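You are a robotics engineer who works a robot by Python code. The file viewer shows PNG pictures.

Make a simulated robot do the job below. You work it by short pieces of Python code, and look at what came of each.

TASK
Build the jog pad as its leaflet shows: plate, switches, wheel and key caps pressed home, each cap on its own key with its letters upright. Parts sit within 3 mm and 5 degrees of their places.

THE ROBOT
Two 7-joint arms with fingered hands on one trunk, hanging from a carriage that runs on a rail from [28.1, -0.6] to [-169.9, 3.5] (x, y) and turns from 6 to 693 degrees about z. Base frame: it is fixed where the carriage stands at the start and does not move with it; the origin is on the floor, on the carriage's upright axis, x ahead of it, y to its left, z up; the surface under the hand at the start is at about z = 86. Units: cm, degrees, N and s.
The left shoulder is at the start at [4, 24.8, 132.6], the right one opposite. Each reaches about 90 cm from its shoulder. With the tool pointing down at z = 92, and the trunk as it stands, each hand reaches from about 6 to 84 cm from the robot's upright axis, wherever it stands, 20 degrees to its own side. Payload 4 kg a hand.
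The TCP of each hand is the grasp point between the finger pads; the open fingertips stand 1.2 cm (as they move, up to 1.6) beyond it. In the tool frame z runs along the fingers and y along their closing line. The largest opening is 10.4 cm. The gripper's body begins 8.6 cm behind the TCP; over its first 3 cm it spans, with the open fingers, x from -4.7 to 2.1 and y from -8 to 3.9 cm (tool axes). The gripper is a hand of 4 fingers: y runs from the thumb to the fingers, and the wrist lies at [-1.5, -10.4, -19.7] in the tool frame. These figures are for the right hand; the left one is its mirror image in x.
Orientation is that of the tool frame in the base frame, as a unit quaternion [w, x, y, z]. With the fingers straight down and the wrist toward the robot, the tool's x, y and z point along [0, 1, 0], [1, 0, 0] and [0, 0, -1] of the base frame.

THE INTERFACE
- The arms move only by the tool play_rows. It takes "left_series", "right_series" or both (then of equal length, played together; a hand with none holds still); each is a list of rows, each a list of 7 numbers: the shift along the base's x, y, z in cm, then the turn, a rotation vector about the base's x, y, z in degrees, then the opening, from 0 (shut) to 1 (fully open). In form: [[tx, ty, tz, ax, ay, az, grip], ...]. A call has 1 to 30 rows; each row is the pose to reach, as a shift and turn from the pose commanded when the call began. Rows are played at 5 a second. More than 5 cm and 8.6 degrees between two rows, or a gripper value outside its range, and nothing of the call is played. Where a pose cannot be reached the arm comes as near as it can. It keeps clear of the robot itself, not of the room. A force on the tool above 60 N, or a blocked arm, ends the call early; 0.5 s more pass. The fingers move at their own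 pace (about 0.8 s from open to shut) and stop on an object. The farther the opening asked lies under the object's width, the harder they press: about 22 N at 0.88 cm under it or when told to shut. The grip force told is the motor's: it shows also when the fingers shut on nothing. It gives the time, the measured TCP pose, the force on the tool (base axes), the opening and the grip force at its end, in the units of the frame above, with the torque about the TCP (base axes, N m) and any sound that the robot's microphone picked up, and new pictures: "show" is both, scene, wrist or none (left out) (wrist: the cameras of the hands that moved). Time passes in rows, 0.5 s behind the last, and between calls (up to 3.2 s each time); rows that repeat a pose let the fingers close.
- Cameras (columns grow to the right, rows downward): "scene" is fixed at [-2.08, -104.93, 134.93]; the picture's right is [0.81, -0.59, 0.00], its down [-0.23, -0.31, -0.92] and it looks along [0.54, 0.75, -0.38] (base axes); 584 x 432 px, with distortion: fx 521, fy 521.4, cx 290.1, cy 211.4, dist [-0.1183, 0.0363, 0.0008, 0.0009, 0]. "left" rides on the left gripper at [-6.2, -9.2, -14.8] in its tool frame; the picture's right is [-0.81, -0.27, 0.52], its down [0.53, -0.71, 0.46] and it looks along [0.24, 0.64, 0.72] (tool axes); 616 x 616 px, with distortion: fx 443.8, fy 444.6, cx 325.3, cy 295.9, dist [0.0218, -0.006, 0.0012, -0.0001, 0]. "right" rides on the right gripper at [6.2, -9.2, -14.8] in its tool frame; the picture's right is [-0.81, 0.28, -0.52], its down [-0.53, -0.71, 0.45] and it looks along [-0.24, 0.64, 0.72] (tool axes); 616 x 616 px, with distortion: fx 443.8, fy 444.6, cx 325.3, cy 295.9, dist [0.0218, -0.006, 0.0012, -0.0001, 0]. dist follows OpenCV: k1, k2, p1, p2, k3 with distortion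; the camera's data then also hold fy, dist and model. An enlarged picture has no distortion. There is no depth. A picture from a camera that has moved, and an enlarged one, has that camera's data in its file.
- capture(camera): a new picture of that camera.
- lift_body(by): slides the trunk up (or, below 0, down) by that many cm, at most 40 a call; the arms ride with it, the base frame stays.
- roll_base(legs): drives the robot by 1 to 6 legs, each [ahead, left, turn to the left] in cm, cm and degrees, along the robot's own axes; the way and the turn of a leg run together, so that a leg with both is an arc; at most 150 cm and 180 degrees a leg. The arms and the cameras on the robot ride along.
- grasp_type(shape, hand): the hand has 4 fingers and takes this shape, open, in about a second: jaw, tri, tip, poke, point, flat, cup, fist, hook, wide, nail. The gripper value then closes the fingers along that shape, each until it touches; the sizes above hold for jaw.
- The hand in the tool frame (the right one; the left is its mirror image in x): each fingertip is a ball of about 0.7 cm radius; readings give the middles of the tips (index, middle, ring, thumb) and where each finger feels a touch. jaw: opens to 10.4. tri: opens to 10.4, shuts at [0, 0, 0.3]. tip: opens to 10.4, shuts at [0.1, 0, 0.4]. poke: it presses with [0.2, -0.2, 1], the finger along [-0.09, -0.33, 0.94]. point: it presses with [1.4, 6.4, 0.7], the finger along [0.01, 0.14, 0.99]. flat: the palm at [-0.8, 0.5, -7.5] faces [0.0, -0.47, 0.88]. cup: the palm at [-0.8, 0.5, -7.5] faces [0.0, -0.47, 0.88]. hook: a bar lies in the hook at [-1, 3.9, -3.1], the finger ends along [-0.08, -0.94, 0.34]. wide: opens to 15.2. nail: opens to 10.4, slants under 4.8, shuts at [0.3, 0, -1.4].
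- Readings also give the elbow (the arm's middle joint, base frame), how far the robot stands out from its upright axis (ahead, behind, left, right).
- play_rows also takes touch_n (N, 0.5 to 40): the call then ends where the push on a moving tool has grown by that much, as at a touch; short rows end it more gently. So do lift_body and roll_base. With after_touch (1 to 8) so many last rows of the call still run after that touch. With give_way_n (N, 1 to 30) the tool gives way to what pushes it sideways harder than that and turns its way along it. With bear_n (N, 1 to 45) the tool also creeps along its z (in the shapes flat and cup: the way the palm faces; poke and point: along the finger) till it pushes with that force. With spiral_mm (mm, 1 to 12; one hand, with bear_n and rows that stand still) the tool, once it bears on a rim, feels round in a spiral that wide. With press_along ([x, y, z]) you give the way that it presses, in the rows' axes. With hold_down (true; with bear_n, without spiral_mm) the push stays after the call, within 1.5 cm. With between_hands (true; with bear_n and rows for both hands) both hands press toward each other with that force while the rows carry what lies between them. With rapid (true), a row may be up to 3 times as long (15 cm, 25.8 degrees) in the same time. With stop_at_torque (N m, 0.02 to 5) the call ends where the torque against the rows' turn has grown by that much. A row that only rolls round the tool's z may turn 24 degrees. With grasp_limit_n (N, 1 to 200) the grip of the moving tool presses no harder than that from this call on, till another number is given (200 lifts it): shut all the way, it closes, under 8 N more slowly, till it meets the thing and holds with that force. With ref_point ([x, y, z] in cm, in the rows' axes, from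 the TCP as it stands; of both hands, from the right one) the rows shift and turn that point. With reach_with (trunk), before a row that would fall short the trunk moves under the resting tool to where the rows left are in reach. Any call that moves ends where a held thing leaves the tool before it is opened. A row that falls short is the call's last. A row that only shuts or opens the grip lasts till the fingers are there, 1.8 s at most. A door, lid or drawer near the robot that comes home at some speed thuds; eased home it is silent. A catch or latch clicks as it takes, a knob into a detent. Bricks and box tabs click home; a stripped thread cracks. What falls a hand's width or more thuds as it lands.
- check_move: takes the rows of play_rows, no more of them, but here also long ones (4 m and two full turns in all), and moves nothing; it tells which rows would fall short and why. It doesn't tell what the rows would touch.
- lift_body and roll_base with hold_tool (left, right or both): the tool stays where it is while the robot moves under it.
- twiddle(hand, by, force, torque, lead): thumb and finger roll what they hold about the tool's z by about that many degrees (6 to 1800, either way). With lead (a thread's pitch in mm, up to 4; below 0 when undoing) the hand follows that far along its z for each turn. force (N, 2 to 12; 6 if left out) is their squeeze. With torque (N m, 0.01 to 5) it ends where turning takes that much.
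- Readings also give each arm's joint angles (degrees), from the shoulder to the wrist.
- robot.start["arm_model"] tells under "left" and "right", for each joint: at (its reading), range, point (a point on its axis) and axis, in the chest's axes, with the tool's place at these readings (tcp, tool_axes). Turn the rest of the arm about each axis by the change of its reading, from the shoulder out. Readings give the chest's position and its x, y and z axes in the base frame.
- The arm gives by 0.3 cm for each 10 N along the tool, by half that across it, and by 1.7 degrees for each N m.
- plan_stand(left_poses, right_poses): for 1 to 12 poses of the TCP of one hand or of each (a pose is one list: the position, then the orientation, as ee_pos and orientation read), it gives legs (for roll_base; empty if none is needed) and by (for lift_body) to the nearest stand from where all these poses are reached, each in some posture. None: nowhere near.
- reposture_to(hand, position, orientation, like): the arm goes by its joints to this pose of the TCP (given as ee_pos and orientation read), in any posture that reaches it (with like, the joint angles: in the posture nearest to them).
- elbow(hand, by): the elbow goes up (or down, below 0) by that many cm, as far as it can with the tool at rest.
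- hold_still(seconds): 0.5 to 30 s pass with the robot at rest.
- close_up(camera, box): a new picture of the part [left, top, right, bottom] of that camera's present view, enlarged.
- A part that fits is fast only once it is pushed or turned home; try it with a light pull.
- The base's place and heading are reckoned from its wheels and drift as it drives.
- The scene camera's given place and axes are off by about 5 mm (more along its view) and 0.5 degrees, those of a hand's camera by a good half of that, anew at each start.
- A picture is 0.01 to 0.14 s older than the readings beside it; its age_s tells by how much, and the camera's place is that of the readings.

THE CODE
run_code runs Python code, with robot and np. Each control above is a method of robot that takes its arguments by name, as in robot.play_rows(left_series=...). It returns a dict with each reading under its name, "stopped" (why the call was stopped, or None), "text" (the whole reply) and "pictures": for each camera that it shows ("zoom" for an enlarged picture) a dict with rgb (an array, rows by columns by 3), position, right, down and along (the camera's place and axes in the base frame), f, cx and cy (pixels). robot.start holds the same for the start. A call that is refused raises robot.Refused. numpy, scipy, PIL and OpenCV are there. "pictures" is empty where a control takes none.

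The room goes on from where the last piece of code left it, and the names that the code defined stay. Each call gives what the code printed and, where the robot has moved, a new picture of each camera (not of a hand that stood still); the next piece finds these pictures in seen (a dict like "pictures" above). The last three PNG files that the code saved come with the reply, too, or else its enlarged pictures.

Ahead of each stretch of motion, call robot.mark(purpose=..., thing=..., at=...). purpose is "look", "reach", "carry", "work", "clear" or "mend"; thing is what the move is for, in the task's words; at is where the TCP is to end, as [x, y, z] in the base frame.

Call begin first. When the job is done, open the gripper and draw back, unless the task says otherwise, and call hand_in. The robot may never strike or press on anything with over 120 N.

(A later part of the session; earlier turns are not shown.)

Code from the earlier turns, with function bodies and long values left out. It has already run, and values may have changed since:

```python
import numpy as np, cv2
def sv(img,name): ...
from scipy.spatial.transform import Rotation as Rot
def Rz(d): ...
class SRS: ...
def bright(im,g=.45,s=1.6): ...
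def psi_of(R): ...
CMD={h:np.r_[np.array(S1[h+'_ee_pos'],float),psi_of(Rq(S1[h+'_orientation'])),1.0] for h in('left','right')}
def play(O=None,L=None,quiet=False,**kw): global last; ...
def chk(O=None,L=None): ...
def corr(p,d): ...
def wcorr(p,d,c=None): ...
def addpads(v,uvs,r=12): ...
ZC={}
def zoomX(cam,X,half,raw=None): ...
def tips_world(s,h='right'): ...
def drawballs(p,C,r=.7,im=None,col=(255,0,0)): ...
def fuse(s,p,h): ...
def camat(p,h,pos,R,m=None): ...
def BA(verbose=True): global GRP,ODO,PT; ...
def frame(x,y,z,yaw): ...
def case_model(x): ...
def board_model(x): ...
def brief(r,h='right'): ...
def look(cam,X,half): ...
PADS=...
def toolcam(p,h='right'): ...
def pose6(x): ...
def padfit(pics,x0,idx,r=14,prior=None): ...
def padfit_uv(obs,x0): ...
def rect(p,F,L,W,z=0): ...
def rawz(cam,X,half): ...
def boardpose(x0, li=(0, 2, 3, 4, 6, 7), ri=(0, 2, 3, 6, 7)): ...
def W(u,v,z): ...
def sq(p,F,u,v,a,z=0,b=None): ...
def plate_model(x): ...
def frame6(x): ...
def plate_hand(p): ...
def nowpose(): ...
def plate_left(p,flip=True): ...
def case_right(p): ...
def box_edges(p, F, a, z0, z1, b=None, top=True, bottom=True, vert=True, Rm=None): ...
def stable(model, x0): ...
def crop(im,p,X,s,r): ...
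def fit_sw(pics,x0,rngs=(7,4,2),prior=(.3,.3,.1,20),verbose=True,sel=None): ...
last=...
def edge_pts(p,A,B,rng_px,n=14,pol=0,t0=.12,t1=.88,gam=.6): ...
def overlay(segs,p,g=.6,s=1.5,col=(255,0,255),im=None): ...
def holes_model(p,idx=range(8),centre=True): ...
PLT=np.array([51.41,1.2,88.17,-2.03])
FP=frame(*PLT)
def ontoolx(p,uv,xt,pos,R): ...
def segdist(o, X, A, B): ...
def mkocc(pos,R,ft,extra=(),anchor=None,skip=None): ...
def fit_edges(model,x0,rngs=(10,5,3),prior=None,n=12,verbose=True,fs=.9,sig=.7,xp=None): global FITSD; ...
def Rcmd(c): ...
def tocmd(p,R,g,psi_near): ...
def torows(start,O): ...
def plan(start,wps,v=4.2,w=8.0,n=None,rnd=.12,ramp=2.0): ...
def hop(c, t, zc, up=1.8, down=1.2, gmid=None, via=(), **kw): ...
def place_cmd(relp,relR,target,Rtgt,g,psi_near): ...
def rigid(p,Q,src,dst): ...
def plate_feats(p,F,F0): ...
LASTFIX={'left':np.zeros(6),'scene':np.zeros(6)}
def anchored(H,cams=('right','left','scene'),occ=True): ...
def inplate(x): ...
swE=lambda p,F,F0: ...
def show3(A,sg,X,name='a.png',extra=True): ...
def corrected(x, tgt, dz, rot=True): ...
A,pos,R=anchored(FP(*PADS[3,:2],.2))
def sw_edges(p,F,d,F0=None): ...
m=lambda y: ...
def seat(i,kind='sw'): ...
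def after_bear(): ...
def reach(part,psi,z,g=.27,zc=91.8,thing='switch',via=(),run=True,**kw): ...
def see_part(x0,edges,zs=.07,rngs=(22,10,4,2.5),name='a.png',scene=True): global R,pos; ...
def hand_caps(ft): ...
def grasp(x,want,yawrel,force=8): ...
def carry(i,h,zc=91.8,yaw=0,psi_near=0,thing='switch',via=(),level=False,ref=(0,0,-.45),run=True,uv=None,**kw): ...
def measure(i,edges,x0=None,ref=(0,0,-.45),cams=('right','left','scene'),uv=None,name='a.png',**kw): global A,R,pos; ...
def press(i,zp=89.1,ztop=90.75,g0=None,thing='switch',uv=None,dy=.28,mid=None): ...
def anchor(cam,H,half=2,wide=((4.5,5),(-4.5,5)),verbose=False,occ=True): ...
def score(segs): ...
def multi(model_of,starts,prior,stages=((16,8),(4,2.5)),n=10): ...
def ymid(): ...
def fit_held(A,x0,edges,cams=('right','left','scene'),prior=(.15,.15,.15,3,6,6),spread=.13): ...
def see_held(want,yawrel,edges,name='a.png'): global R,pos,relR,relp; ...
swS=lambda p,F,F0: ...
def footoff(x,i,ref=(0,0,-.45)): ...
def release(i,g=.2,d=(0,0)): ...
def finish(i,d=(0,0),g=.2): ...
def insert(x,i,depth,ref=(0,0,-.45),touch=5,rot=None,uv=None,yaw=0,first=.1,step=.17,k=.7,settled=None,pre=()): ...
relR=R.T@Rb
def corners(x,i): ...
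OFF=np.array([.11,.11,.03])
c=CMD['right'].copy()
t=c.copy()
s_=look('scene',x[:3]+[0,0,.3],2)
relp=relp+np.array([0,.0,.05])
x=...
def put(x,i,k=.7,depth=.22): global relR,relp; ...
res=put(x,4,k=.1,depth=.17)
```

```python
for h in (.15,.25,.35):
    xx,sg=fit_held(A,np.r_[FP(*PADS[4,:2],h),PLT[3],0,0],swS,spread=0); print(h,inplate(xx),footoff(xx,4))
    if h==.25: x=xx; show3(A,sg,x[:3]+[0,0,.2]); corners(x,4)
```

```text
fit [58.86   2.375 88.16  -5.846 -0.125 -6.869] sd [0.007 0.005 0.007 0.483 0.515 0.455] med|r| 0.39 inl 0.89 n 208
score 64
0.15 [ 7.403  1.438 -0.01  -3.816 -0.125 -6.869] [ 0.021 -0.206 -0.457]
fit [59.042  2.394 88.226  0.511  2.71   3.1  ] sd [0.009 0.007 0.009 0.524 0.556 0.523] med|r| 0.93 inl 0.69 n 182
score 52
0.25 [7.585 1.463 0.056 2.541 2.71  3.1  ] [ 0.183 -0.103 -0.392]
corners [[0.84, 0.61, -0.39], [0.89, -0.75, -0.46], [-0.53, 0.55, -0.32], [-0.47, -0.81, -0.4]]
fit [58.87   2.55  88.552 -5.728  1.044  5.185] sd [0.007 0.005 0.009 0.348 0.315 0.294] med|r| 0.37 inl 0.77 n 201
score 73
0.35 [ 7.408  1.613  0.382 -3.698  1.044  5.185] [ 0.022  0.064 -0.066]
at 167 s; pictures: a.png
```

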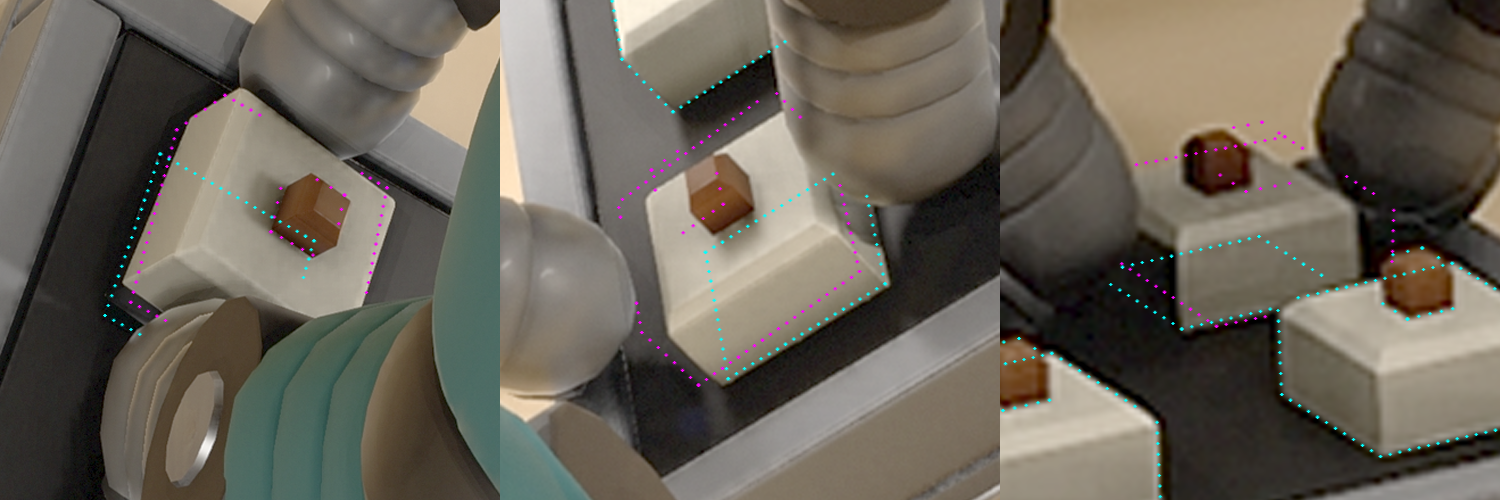

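```python
x=measure(4,swS,x0=np.r_[FP(*PADS[4,:2],.03),PLT[3],0,0],spread=0)
```

```text
fit [51.397  1.104 88.144 -2.092  0.013 -0.063] sd [0.007 0.009 0.019 0.077 0.095 0.091] med|r| 0.28 inl 0.99 n 354
fit [51.381  1.308 88.215 -2.076 -0.004 -0.045] sd [0.002 0.009 0.007 0.034 0.026 0.033] med|r| 0.25 inl 0.98 n 694
fit [51.339  0.989 88.208 -2.193 -0.026 -0.017] sd [0.032 0.063 0.027 0.082 0.032 0.039] med|r| 0.16 inl 0.96 n 426
fit [58.851  2.534 88.175 -2.07   0.068  0.089] sd [0.005 0.004 0.005 0.319 0.289 0.305] med|r| 0.23 inl 0.97 n 288
score 122
tcp [58.867  2.52  89.295 -3.436  0.    -1.587  0.004] true-cmd [ 0.122  0.163 -0.165]
in tool [ 0.013 -0.049  1.119] | in plate [ 7.389  1.597  0.005 -0.04   0.068  0.089] | FOOT off [ 0.008  0.007 -0.445]
at 167 s; pictures: a.png
```

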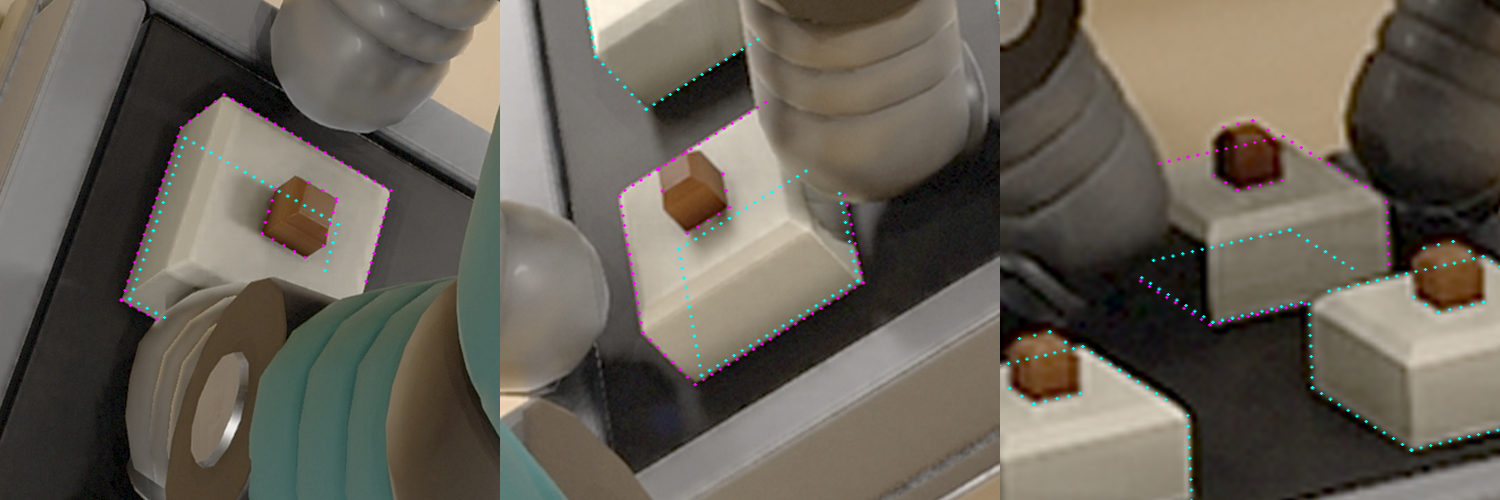

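```python
ok=press(4); print('snap',ok)
if ok: seat(4)
print([k for k in ZC])
ZC['W_s']=look('scene',np.array([68.7,-43.8,87]),2.5)
ims=[]
for k in ('W_r0','W_r1','W_r3','W_r5','W_s'):
    p=ZC[k]; X=np.array([68.7,-43.8,87]); s=330/(4.0*p['f']/np.linalg.norm(X-p['position']))
    print(k,p['position'],s); ims.append(crop(bright(p['rgb'],.6,s),p,X,s,250))
ims.append(np.zeros_like(ims[0])); sv(np.vstack([np.hstack(ims[:3]),np.hstack(ims[3:])]),'a.png')
```

```text
t 168.8 stop None | pos [59.02, 2.47, 89.81] psi -3.49 tilt [0.73 0.06] | F [-3.2, -1.8, 14.9] M [-0.03, 0.11, -0.08] | w 0.0 gf 4.4 | q [3.8, 7.4, -54.2, 104.9, -24.6, -80.8, 58.6] | cmd [59.    2.35 89.18 -3.21  0.   -0.77 -0.06]
   > right_touch: [[0.18, 0.23, 0.92], -, -, [-0.31, -0.76, 0.93]]
   > heard: snap
[[0.25, 0.26, 0.34], [-0.95, -0.36, -5.07], [-2.43, -0.67, -5.93], [-0.08, -1.0, 0.31]]
snap True
['board_s', 'case_s', 'p4_s', 'board_r', 'board_r1', 'board_r2', 'sw_r2', 'case_l', 'p4_l', 'case_l1', 'case_l2', 'board_l2', 't_s', 't_r', 't_r2', 't_l', 'W_r3', 'plate_r3', 'b_r4', 'b_l4', 'b_s4', 'plate_r1', 'plate_s', 'plate_l', 'plate_s2', 'W_r5', 'P3_r5', 'scrap_r5', 'S0_l2', 'S0_s', 'S0_l0', 'sw_s', 'S1_r0', 'S5_r0', 'S6_r0', 'P1_r0', 'SET_r0', 'HOME_r0', 'STOP_r0', 'P3_r0', 'RUN_r0', 'W_r0', 'P2_l0', 'P4_l0', 'S8_r1', 'W_r1', 'HOME_r6', 'STOP_r6', 'S2_r6', 'RUN_r6', 'S3_r7', 'S4_r7', 'STOP_r7', 'tray_s', 'SET_r8', 'S3_r8', 'S5_r8', 'SET_r9', 'P1_r9', 'S6_r9', 'SET_r10', 'P1_r10', 'S6_r10', 'P1_r11', 'SET_r11', 'W_r12', 'P3_r12']
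W_r0 [ 30.685 -28.554 131.231] 1.8658619382036312
W_r1 [ 50.951 -29.083 136.482] 1.6924057626242115
W_r3 [ 70.905 -43.695 103.582] 0.5884932482173915
W_r5 [ 52.108 -51.23  105.699] 1.2397364765590142
W_s [  -1.951 -104.97   134.655] 2.820399690147114
at 169 s; pictures: scene, right, a.png
```

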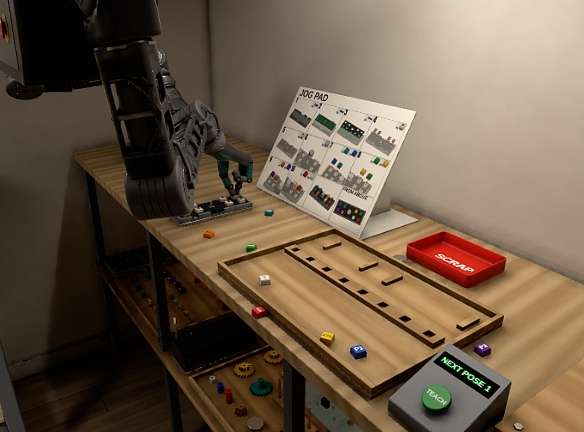

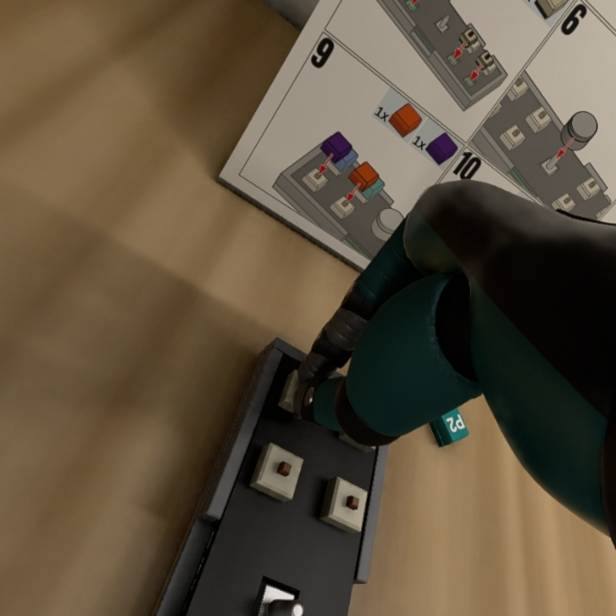

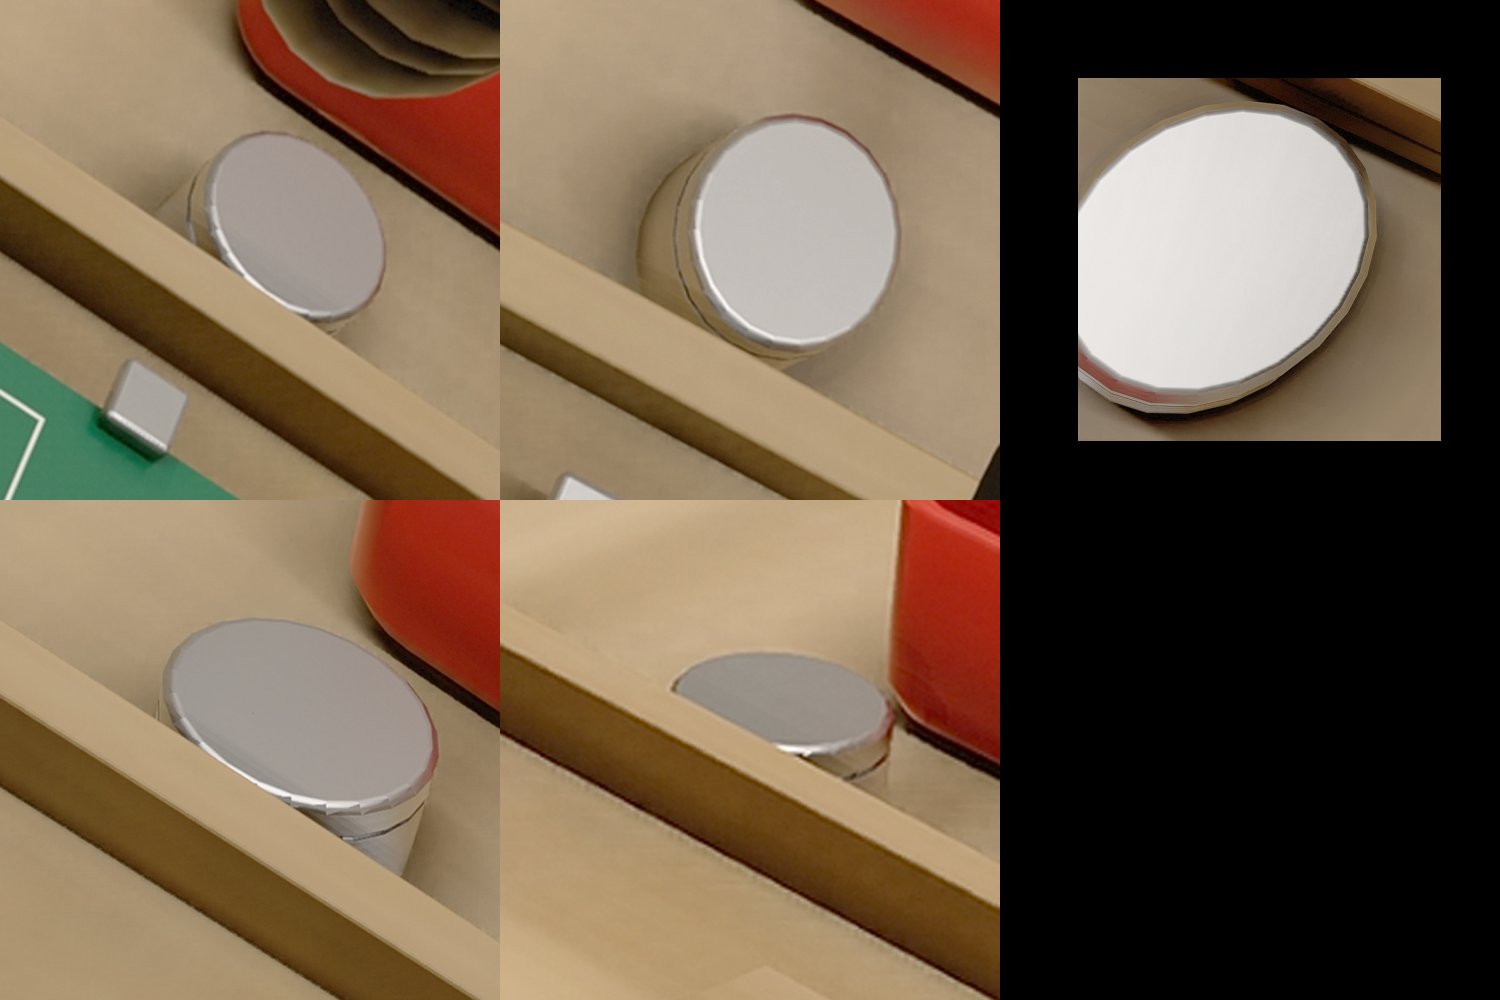

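```python
z1=robot.close_up(camera='right',box=[490,50,616,176])['pictures']['zoom']['rgb']
sl=look('left',FP(0,0,.8),1.6); ss=look('scene',FP(0,0,.8),1.6)
sv(np.hstack([cv2.resize(bright(z1,.7,1),(616,616)),cv2.resize(bright(sl['rgb'],.6,1),(616,616)),cv2.resize(bright(ss['rgb'],.6,1),(616,616))]),'b.png')
def circ(p,F,r,z,a0=0,a1=360,n=24):
    an=np.radians(np.linspace(a0,a1,max(2,int(round((a1-a0)/360*n))+1))); P=[F(r*np.cos(a),r*np.sin(a),z) for a in an]
    return [(p,P[i],P[i+1]) for i in range(len(P)-1)]
views=[ZC[k] for k in ('W_r0','W_r1','W_r3','W_r5','W_s')]
def azim(p,X): d=p['position']-X; return np.degrees(np.arctan2(d[1],d[0]))
def wm(y):
    F=frame(y[0],y[1],y[2],0); o=[]
    for p in views:
        az=azim(p,np.array([68.7,-43.8,87.5]))
        o+=circ(p,F,y[3],0,az+100,az+260) if p is not views[2] else circ(p,F,y[3],0)
        if p is views[1]: o+=circ(p,F,y[3],0,az-90,az+90)
    return o
for k,uv in (('W_r1',None),):
    pass
y=fit_edges(wm,np.array([68.75,-43.85,87.75,1.25]),rngs=(20,10,5,3),n=4,prior=np.array([.5,.5,.5,.3]))
ims=[]
for p in views:
    X=np.array([68.7,-43.8,87]); s=330/(4.0*p['f']/np.linalg.norm(X-p['position']))
    ims.append(crop(overlay(wm(y),p,.6,s),p,X,s,250))
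ims.append(np.zeros_like(ims[0])); sv(np.vstack([np.hstack(ims[:3]),np.hstack(ims[3:])]),'a.png')
```

```text
fit [ 68.81  -43.981  87.778   1.221] sd [0.001 0.001 0.004 0.001] med|r| 1.18 inl 0.62 n 263
at 169 s; pictures: b.png, a.png
```

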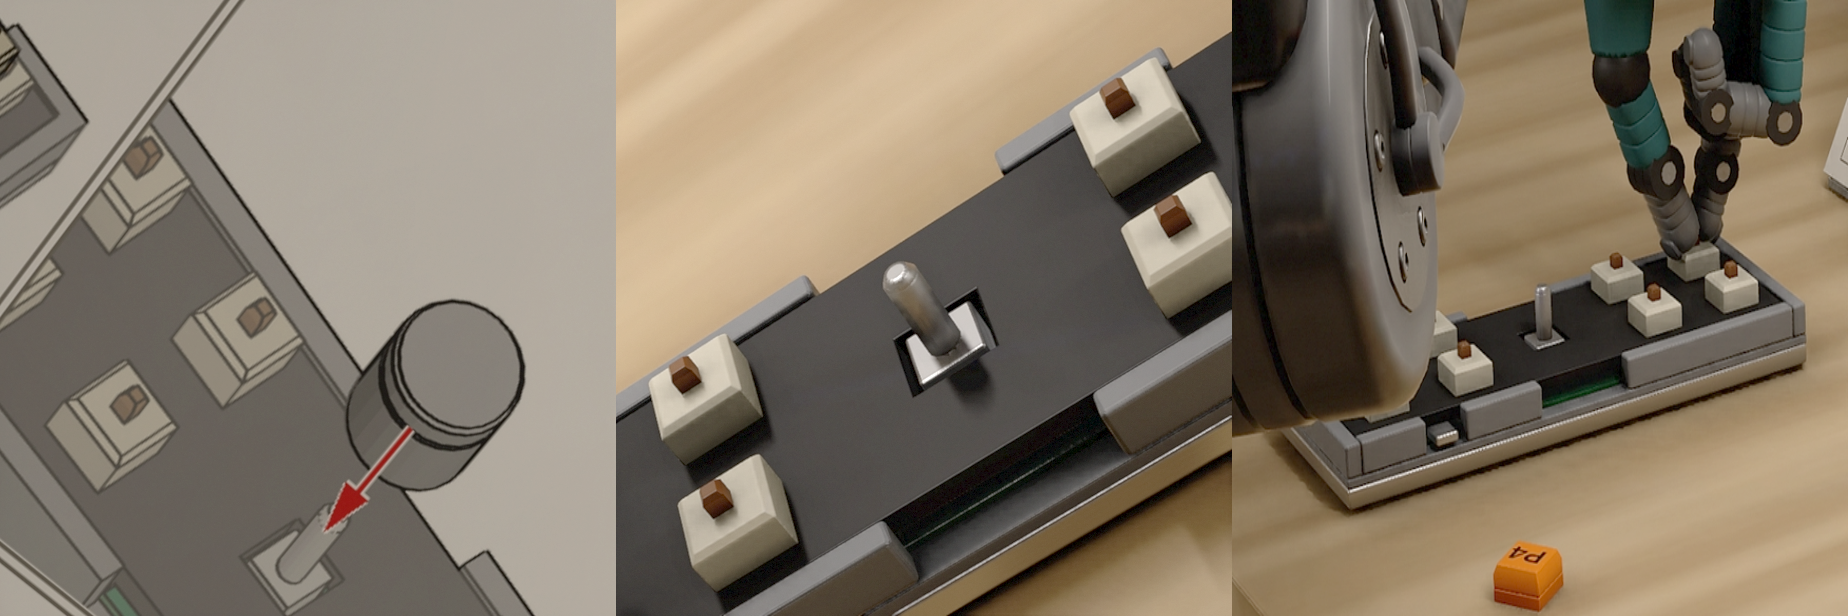

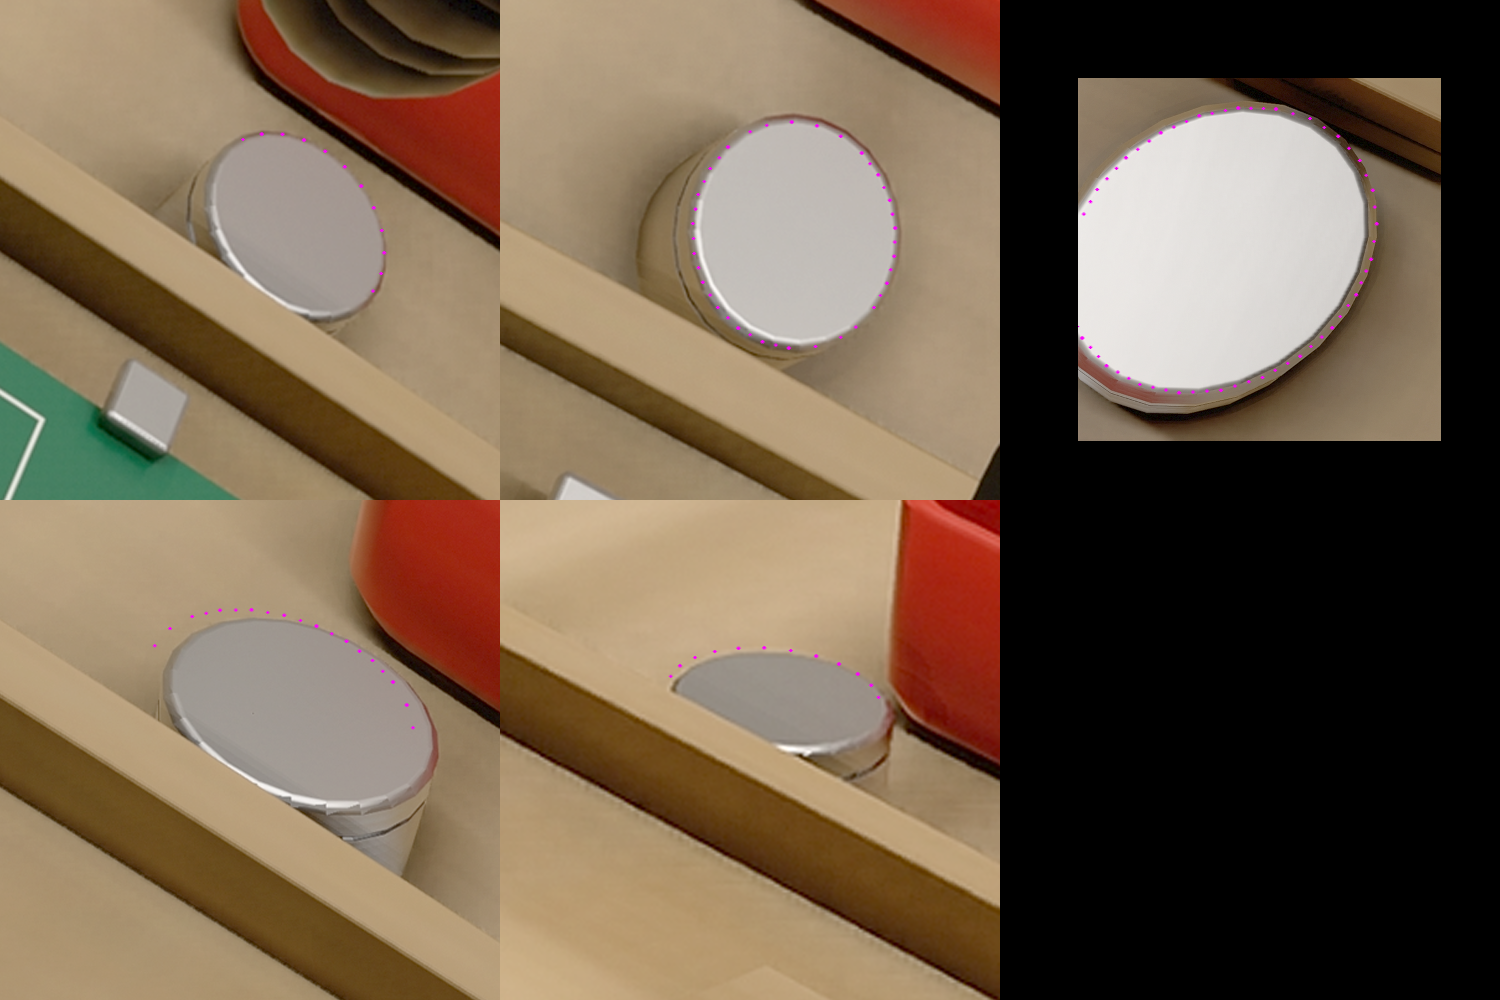

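```python
WD=[1.28,1.2,1.6,.08]
def wh_edges(p,F,F0=None,d=None,near_top=False):
    RO,RT,H,ch=WD if d is None else d; F0=F0 or F
    o=F0(0,0,0); Rm=np.c_[F0(1,0,0)-o,F0(0,1,0)-o,F0(0,0,1)-o]; cam=Rm.T@(p['position']-o)
    az=np.degrees(np.arctan2(cam[1],cam[0])); k=np.hypot(*cam[:2])/abs(cam[2]-H); out=[]
    out+=circ(p,F,RO,H-ch,az+90,az+270) if k<1 else circ(p,F,RO,H-ch,az+90,az+120)+circ(p,F,RO,H-ch,az+240,az+270)+circ(p,F,RT,H,az+150,az+210)
    out+=circ(p,F,RO,0,az-75,az+75)
    if near_top: out+=circ(p,F,RT,H,az-75,az+75)
    th=np.degrees(np.arccos(RO/np.hypot(*cam[:2])))
    for s in(1,-1):
        a=np.radians(az+s*th); out.append((p,F(RO*np.cos(a),RO*np.sin(a),0),F(RO*np.cos(a),RO*np.sin(a),H-ch)))
    return out
ok=reach([68.81-.12,-44.0-.12],-91,87.66,g=.39,zc=91.8,thing='wheel')
if ok:
    pos,R=nowpose(); print(pos); ZC['W_r13']=a=look('right',np.array([68.8,-44,87.2]),2.6); ZC['W_s13']=s_=look('scene',np.array([68.8,-44,87.2]),2.6)
    F=frame(68.81,-44,86.16,0)
    sv(np.hstack([overlay(wh_edges(a,F),a,.6,1.2),crop(overlay(wh_edges(s_,F),s_,.6,3),s_,np.array([68.8,-44,87.6]),3,370)[:739]]),'a.png')
```

```text
t 172.5 stop None | pos [68.8, -44.05, 87.44] psi -91.49 tilt [0.   0.23] | F [0.2, -0.2, -0.5] M [0.04, -0.01, -0.02] | w 3.92 gf 0.0 | q [9.2, 16.5, -4.0, 85.8, -19.9, -95.7, 90.8] | cmd [ 68.64 -44.22  87.66 -91.     0.39   0.     0.  ]
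[[0.02, 2.72, 0.38], [-0.89, -0.42, -4.71], [-2.53, -0.76, -5.54], [0.03, -2.83, 0.28]]
[ 68.763 -44.069  87.429]
at 172 s; pictures: scene, right, a.png
```

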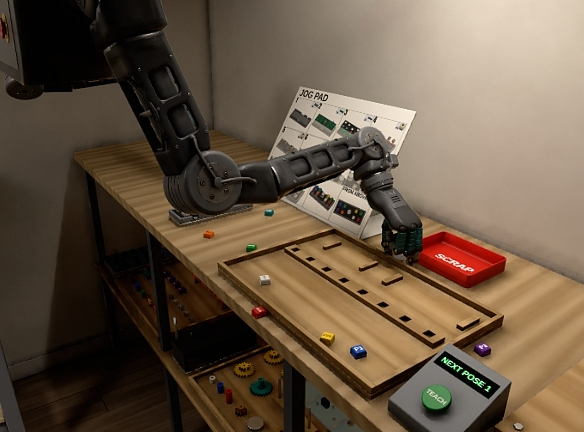

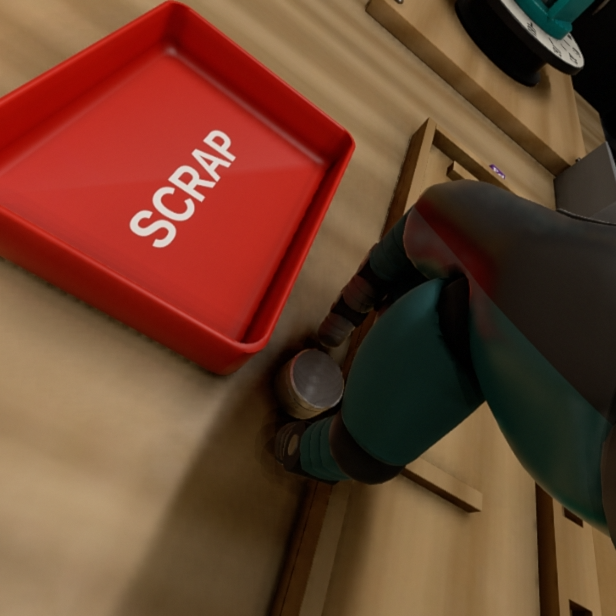

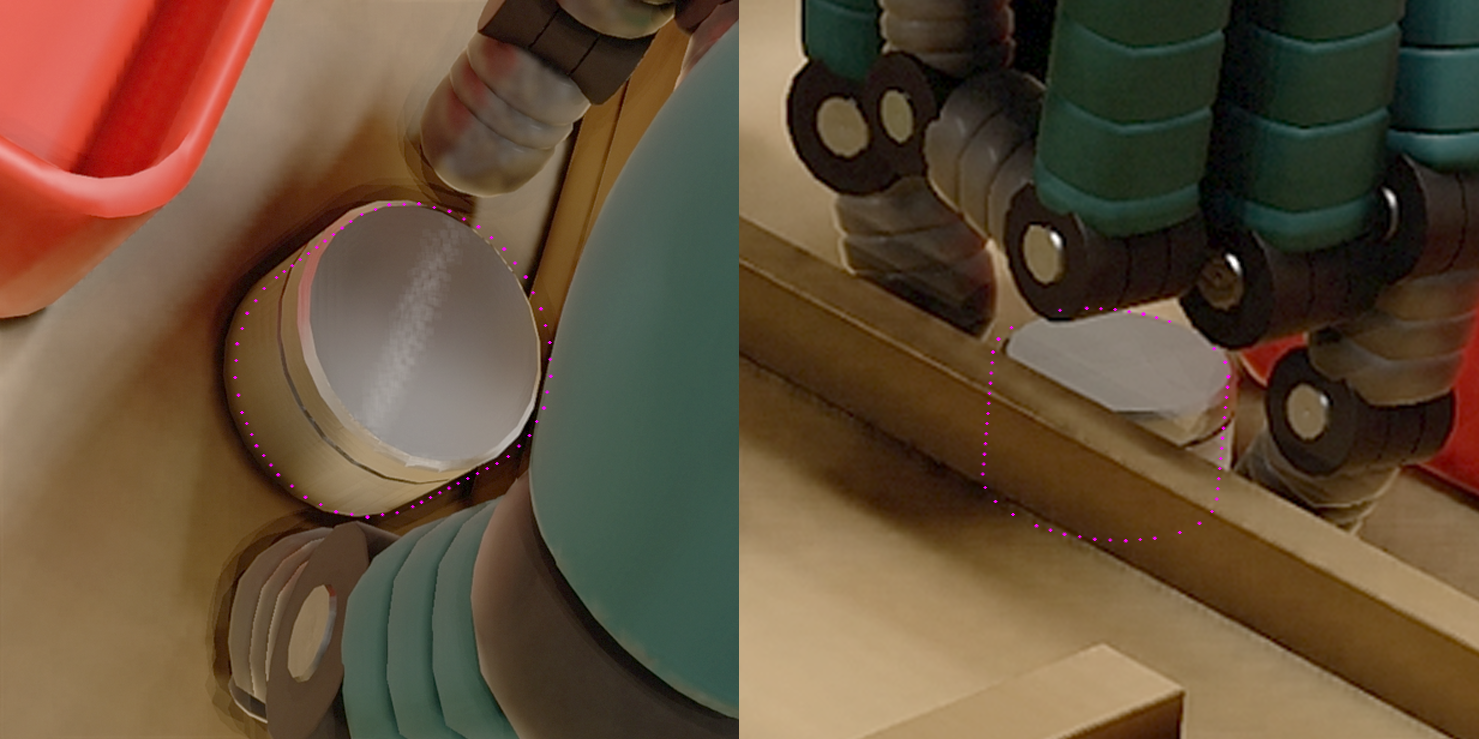

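```python
a['occ']=mkocc(pos,R,last['right_fingertips'])
F0=frame(68.9,-44,86.16,0)
m=lambda y:wh_edges(a,frame(y[0],y[1],y[2],0),F0,[y[3],y[4],y[5],.08],near_top=True)
y=fit_edges(m,np.array([68.92,-43.98,86.16,1.28,1.18,1.6]),rngs=(8,5,3,2.5),n=4,prior=np.array([.2,.2,.04,.05,.05,.06]))
print('in tool',R.T@(y[:3]-pos))
sv(overlay(m(y),a,.6,1.6),'a.png')
```

```text
fit [ 68.917 -43.965  86.161   1.291   1.21    1.589] sd [0.015 0.022 0.039 0.004 0.004 0.01 ] med|r| 0.18 inl 0.92 n 136
in tool [ 0.153 -0.102  1.268]
at 172 s; pictures: a.png
```

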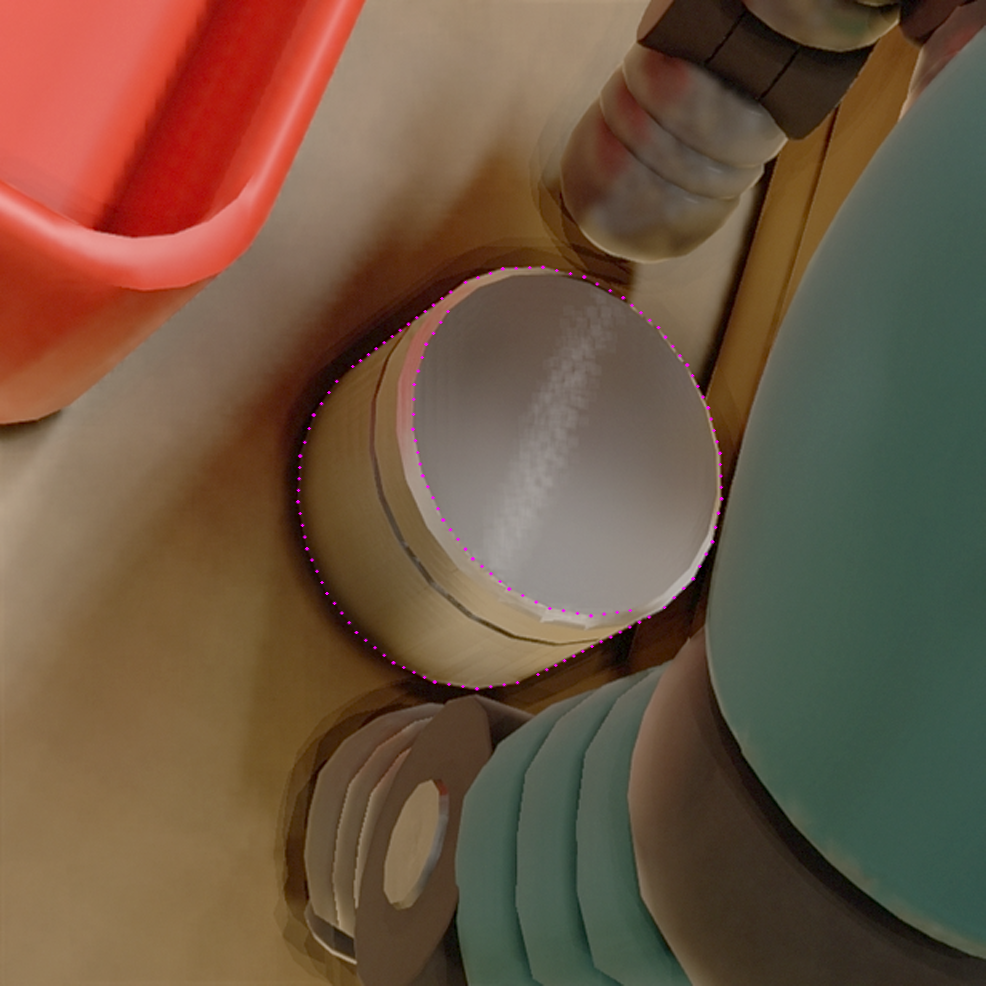

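```python
WD=[1.29,1.21,1.6,.08]
whE=lambda p,F,F0:wh_edges(p,F,F0,near_top=np.linalg.norm(p['position']-F0(0,0,0))<21)
x=np.r_[y[:3],psi_of(R)]
grasp(x,[.05,-.08,1.27],0,force=10)
x=see_held([.05,-.08,1.27],0,whE)
```

```text
correction [0.103 0.019 0.002 0.   ]
t 174.1 stop None | pos [68.94, -44.05, 87.44] psi -91.49 tilt [0.   0.23] | F [0.2, -0.2, 0.2] M [-0.03, 0.03, -0.02] | w 1.82 gf 10.0 | q [9.5, 16.5, -4.1, 85.5, -19.9, -95.6, 90.8] | cmd [ 68.74 -44.2   87.66 -91.     0.     0.     0.  ]
   > right_touch: [[-0.07, 0.95, 0.35], -, -, [0.13, -1.46, 0.26]]
[[-0.09, 1.38, 0.4], [-0.86, -0.37, -5.2], [-2.45, -0.67, -6.0], [0.04, -1.99, 0.34]]
fit [ 68.941 -43.861  86.276 -98.111  -0.47   -0.55 ] sd [0.007 0.014 0.02  0.767 0.161 0.122] med|r| 0.32 inl 0.90 n 240
score 113
held in tool [-0.009 -0.23   1.248] yaw rel -6.683886196273249 tilt [-0.47 -0.55]
at 174 s; pictures: scene, right, a.png
```

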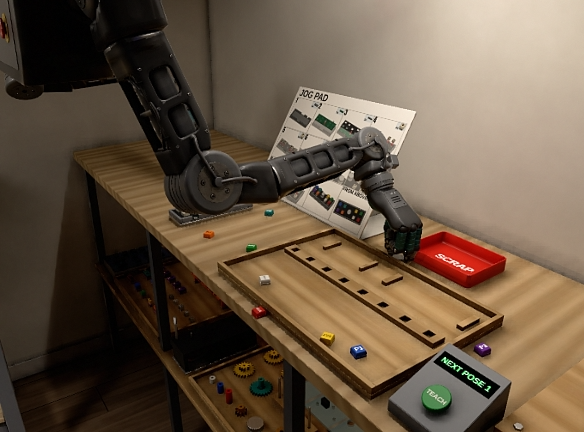

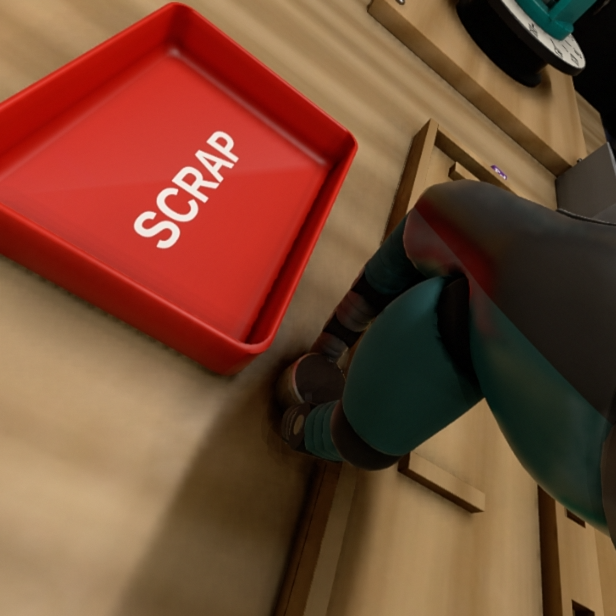

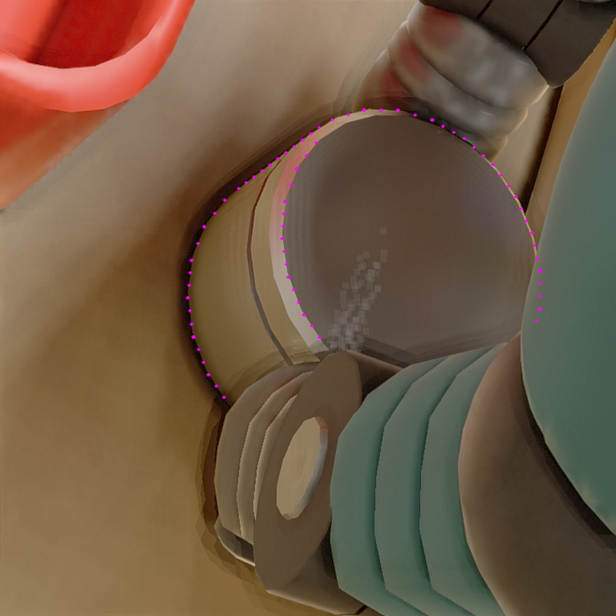

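```python
relp0,relR0=relp.copy(),relR.copy()
B={c:anchor(c,FP(0,0,.9),occ=False) for c in('left','scene')}
pp=[B[c][0][0] for c in B]
def shaft(p,y):
    F=lambda *v:FP(y[0]+v[0],y[1]+v[1],v[2]); cam=Rz(-PLT[3])@(p['position']-PLT[:3]); az=np.degrees(np.arctan2(cam[1],cam[0])); out=[]
    for s in(1,-1):
        a=np.radians(az+s*90); out.append((p,F(y[3]*np.cos(a),y[3]*np.sin(a),.3),F(y[3]*np.cos(a),y[3]*np.sin(a),1.25)))
    return out+circ(p,F,y[4],y[2],az+120,az+240,n=12)
m=lambda y:sum([shaft(p,y) for p in pp],[])
ys=fit_edges(m,np.array([0,0,1.55,.3,.17]),rngs=(6,4,2.5),n=8,prior=np.array([.2,.2,.2,.05,.05]))
ims=[]
for p in pp:
    X=FP(0,0,.9); s=260/(1.4*p['f']/np.linalg.norm(X-p['position'])); ims.append(crop(overlay(m(ys),p,.6,s),p,X,s,300))
sv(np.hstack(ims),'a.png')
```

```text
fit [51.409  1.312 88.218 -2.13  -0.01  -0.045] sd [0.002 0.008 0.006 0.031 0.024 0.031] med|r| 0.33 inl 0.97 n 928
fit [51.353  1.05  88.163 -2.281  0.005 -0.007] sd [0.033 0.069 0.03  0.096 0.035 0.039] med|r| 0.67 inl 0.76 n 275
fit [ 0.01  -0.022  1.592  0.294  0.155] sd [0.01  0.059 0.047 0.005 0.028] med|r| 0.10 inl 0.92 n 51
at 174 s; pictures: a.png
```

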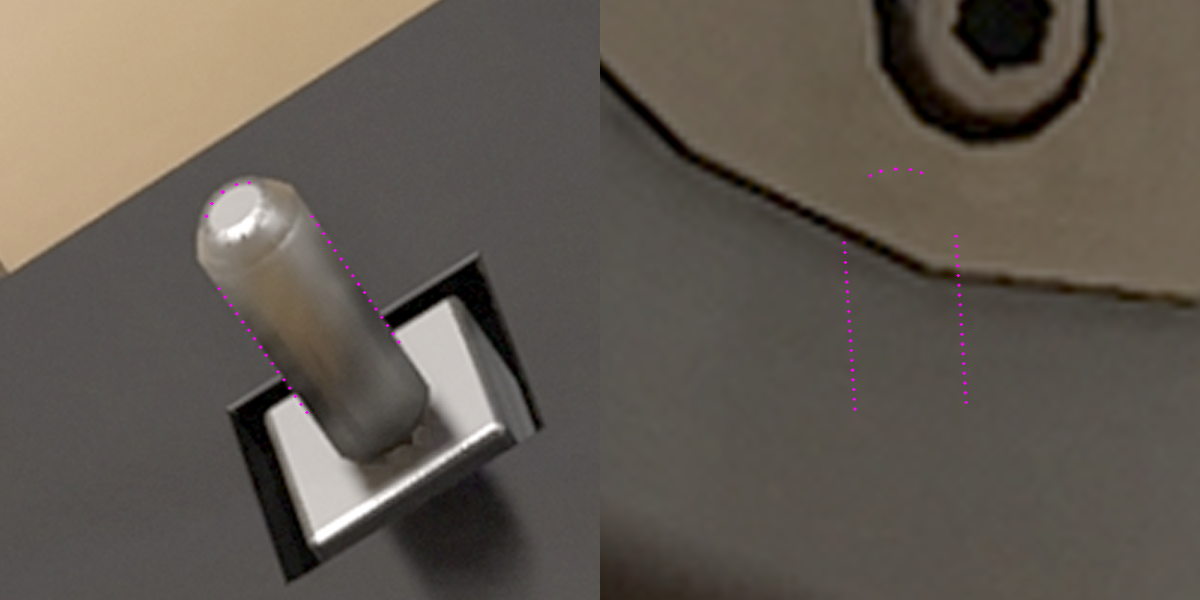

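```python
LASTFIX['scene']=np.array([51.32,0.96,88.22,-2.19,-0.03,-0.02])-np.r_[PLT,0,0]
def carry(i,h,zc=91.8,yaw=0,psi_near=0,thing='switch',via=(),level=False,ref=(0,0,-.45),run=True,uv=None,up=1.8,down=1.3,drop=.5,off=None,**kw):
    uv=PADS[i,:2] if uv is None else uv
    ref=np.array(ref); t=place_cmd(relp+relR@ref,relR,FP(*uv,h+ref[2]),Rz(PLT[3]+yaw),0,psi_near)
    if not level:
        t[5]=np.clip(t[5],-3,0.5); t[:3]=FP(*uv,h+ref[2])-Rcmd(t)@(relp+relR@ref)
    t[:3]-=OFF if off is None else off
    O=hop(CMD['right'],t,zc,up=up,down=down,via=via,**{'v':4.2,**kw})
    O=np.vstack([O[:-1],(O[-2]+3*t)/4,t]) if O[-2,2]-t[2]>.8 else O
    if not chk(O): return False
    if not run: print(O); return True
    robot.mark(purpose='carry',thing=thing,at=[float(v) for v in t[:3]-[0,0,drop]])
    play(O); print(last['right_fingertips']); return not last['stopped']
relp=relp0.copy(); relR=R.T@Rz(psi_of(R)); relp[2]=1.26
if carry(0,2.05,zc=92.8,thing='wheel',ref=(0,0,0),uv=(0,0),up=2.8,level=True,drop=1.7,off=np.array([.08,.14,-.1])):
    MH=1.6
    x=measure(0,whE,uv=(0,0),ref=(0,0,0))
```

```text
t 177.6 stop None | pos [51.71, 0.96, 91.24] psi -2.43 tilt [ 0.24 -0.09] | F [-0.6, -0.5, 0.0] M [0.01, 0.0, 0.02] | w 1.82 gf 9.4 | q [-3.1, 13.8, -59.2, 117.3, -28.2, -85.9, 60.6] | cmd [51.57  1.06 91.58 -2.03  0.    0.23 -0.01]
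   > right_touch: [[-0.04, 1.08, 0.39], -, -, [0.1, -1.5, 0.18]]
[[-0.01, 1.5, 0.34], [-0.9, -0.2, -5.89], [-2.55, -0.49, -6.64], [0.04, -1.99, 0.34]]
fit [51.43   1.117 88.05  -2.114  0.053 -0.038] sd [0.004 0.003 0.009 0.022 0.056 0.078] med|r| 0.25 inl 0.98 n 696
fit [51.399  1.306 88.215 -2.114 -0.013 -0.047] sd [0.002 0.008 0.006 0.032 0.025 0.031] med|r| 0.27 inl 0.98 n 908
fit [51.295  0.915 88.241 -2.184 -0.04  -0.02 ] sd [0.029 0.057 0.025 0.066 0.028 0.037] med|r| 0.15 inl 0.96 n 623
fit [51.458  0.995 90.111 -8.251  1.083  0.184] sd [0.003 0.003 0.003 0.774 0.141 0.122] med|r| 0.49 inl 0.87 n 685
score 166
tcp [51.656  0.985 91.389 -2.281  0.    -0.181  0.064] true-cmd [ 0.091 -0.076 -0.19 ]
in tool [ 0.    -0.202  1.277] | in plate [ 0.056 -0.203  1.941 -6.221  1.083  0.184] | FOOT off [ 0.056 -0.203  1.941]
at 178 s; pictures: scene, right, a.png
```

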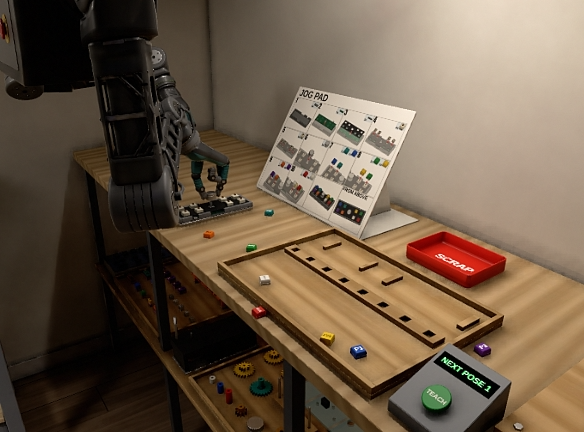

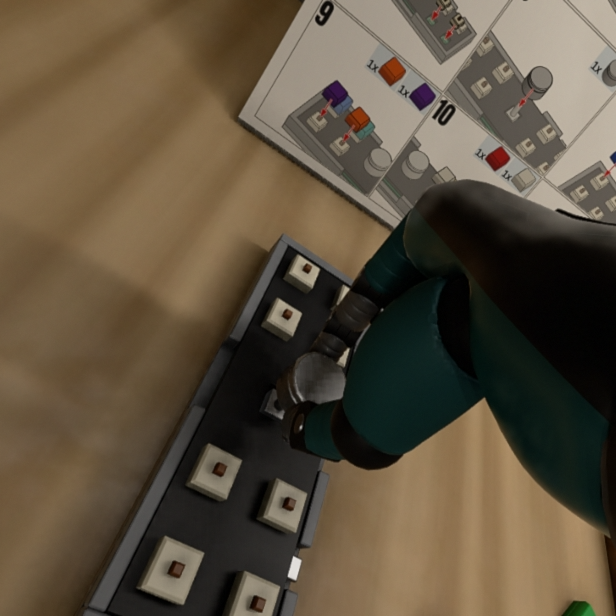

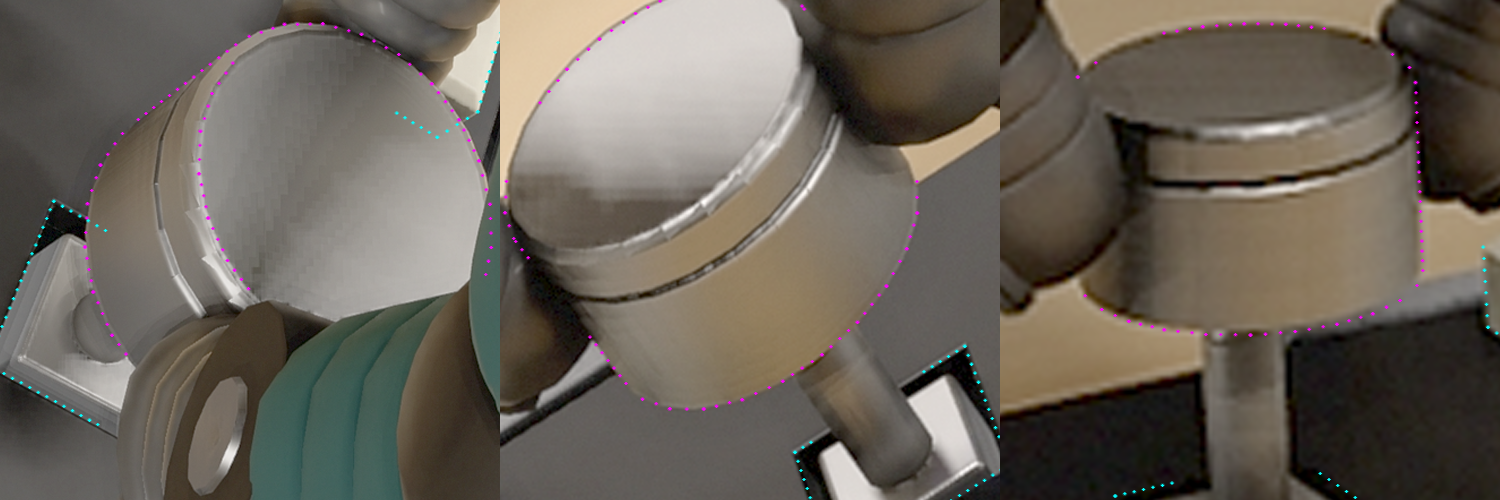

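```python
def lower(x,uv,h_to,ref=(0,0,0),k=.5,yaw=None,tilt=1.,touch=None,step=.2,grip=None,sett=(.08,.12),first=None):
    # bring the part's ref point to uv, level it, and lower it to h_to above the plate
    c=CMD['right'].copy(); o,Rb=pose6(x); f=o+Rb@np.array(ref); y=inplate(x)
    Rt=Rz(PLT[3]+(y[3] if yaw is None else yaw)); rv=Rot.from_matrix(Rt@Rb.T).as_rotvec(); rv[:2]*=tilt; Q=Rot.from_rotvec(rv).as_matrix()
    tg=FP(*uv,0); tg[2]=f[2]; d=tg+Q@(pos-f)-pos
    d[:2]+=k*((pos-c[:3])[:2]-np.array(sett))
    t=tocmd(c[:3]+d,Q@Rcmd(c),c[4],c[3]); print('shift',t-c)
    D=f[2]-PLT[2]-h_to; f0=min(D,.05) if first is None else first
    ds=[f0]+list(np.linspace(f0,D,int(np.ceil((D-f0)/step))+1)[1:])
    play(np.array([t-[0,0,d,0,0,0,0] for d in ds]),**({'touch_n':touch} if touch else {})); print(last['right_fingertips'])
    if last['stopped']:
        p_,_=nowpose(); CMD['right'][2]=p_[2]-(pos[2]-c[2])
o,Rb=pose6(x); relp=R.T@(o-pos); relR=R.T@Rb
lower(x,(0.01,0),1.70,k=.5,tilt=.6)
x=measure(0,whE,uv=(0,0),ref=(0,0,0),spread=0)
```

```text
shift [-0.047  0.112  0.002  0.002  0.    -0.634 -0.18 ]
t 178.3 stop None | pos [51.66, 1.21, 91.2] psi -2.43 tilt [ 0.4  -0.25] | F [0.4, 0.6, -0.3] M [-0.01, -0.01, -0.03] | w 1.82 gf 9.7 | q [-3.1, 13.6, -59.6, 116.8, -29.0, -85.7, 61.0] | cmd [51.52  1.17 91.34 -2.03  0.   -0.41 -0.19]
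   > right_touch: [[-0.02, 1.19, 0.46], -, -, [0.12, -1.47, 0.18]]
[[-0.01, 1.5, 0.34], [-0.9, -0.2, -5.89], [-2.55, -0.49, -6.64], [0.04, -1.99, 0.34]]
fit [51.416  1.16  88.145 -2.079  0.16  -0.043] sd [0.004 0.003 0.009 0.022 0.056 0.077] med|r| 0.24 inl 0.98 n 727
fit [51.407  1.298 88.222 -2.131 -0.018 -0.042] sd [0.002 0.008 0.006 0.032 0.025 0.031] med|r| 0.27 inl 0.98 n 907
fit [51.295  0.916 88.24  -2.183 -0.039 -0.019] sd [0.029 0.057 0.025 0.066 0.028 0.037] med|r| 0.15 inl 0.96 n 625
fit [ 51.448   1.16   89.921 -14.714   0.786  -0.335] sd [0.003 0.003 0.003 0.779 0.135 0.13 ] med|r| 0.62 inl 0.86 n 685
score 158
tcp [51.646  1.153 91.191 -2.346  0.    -0.589 -0.157] true-cmd [ 0.127 -0.02  -0.149]
in tool [ 0.002 -0.21   1.267] | in plate [  0.04   -0.039   1.751 -12.684   0.786  -0.335] | FOOT off [ 0.04  -0.039  1.751]
at 178 s; pictures: scene, a.png
```

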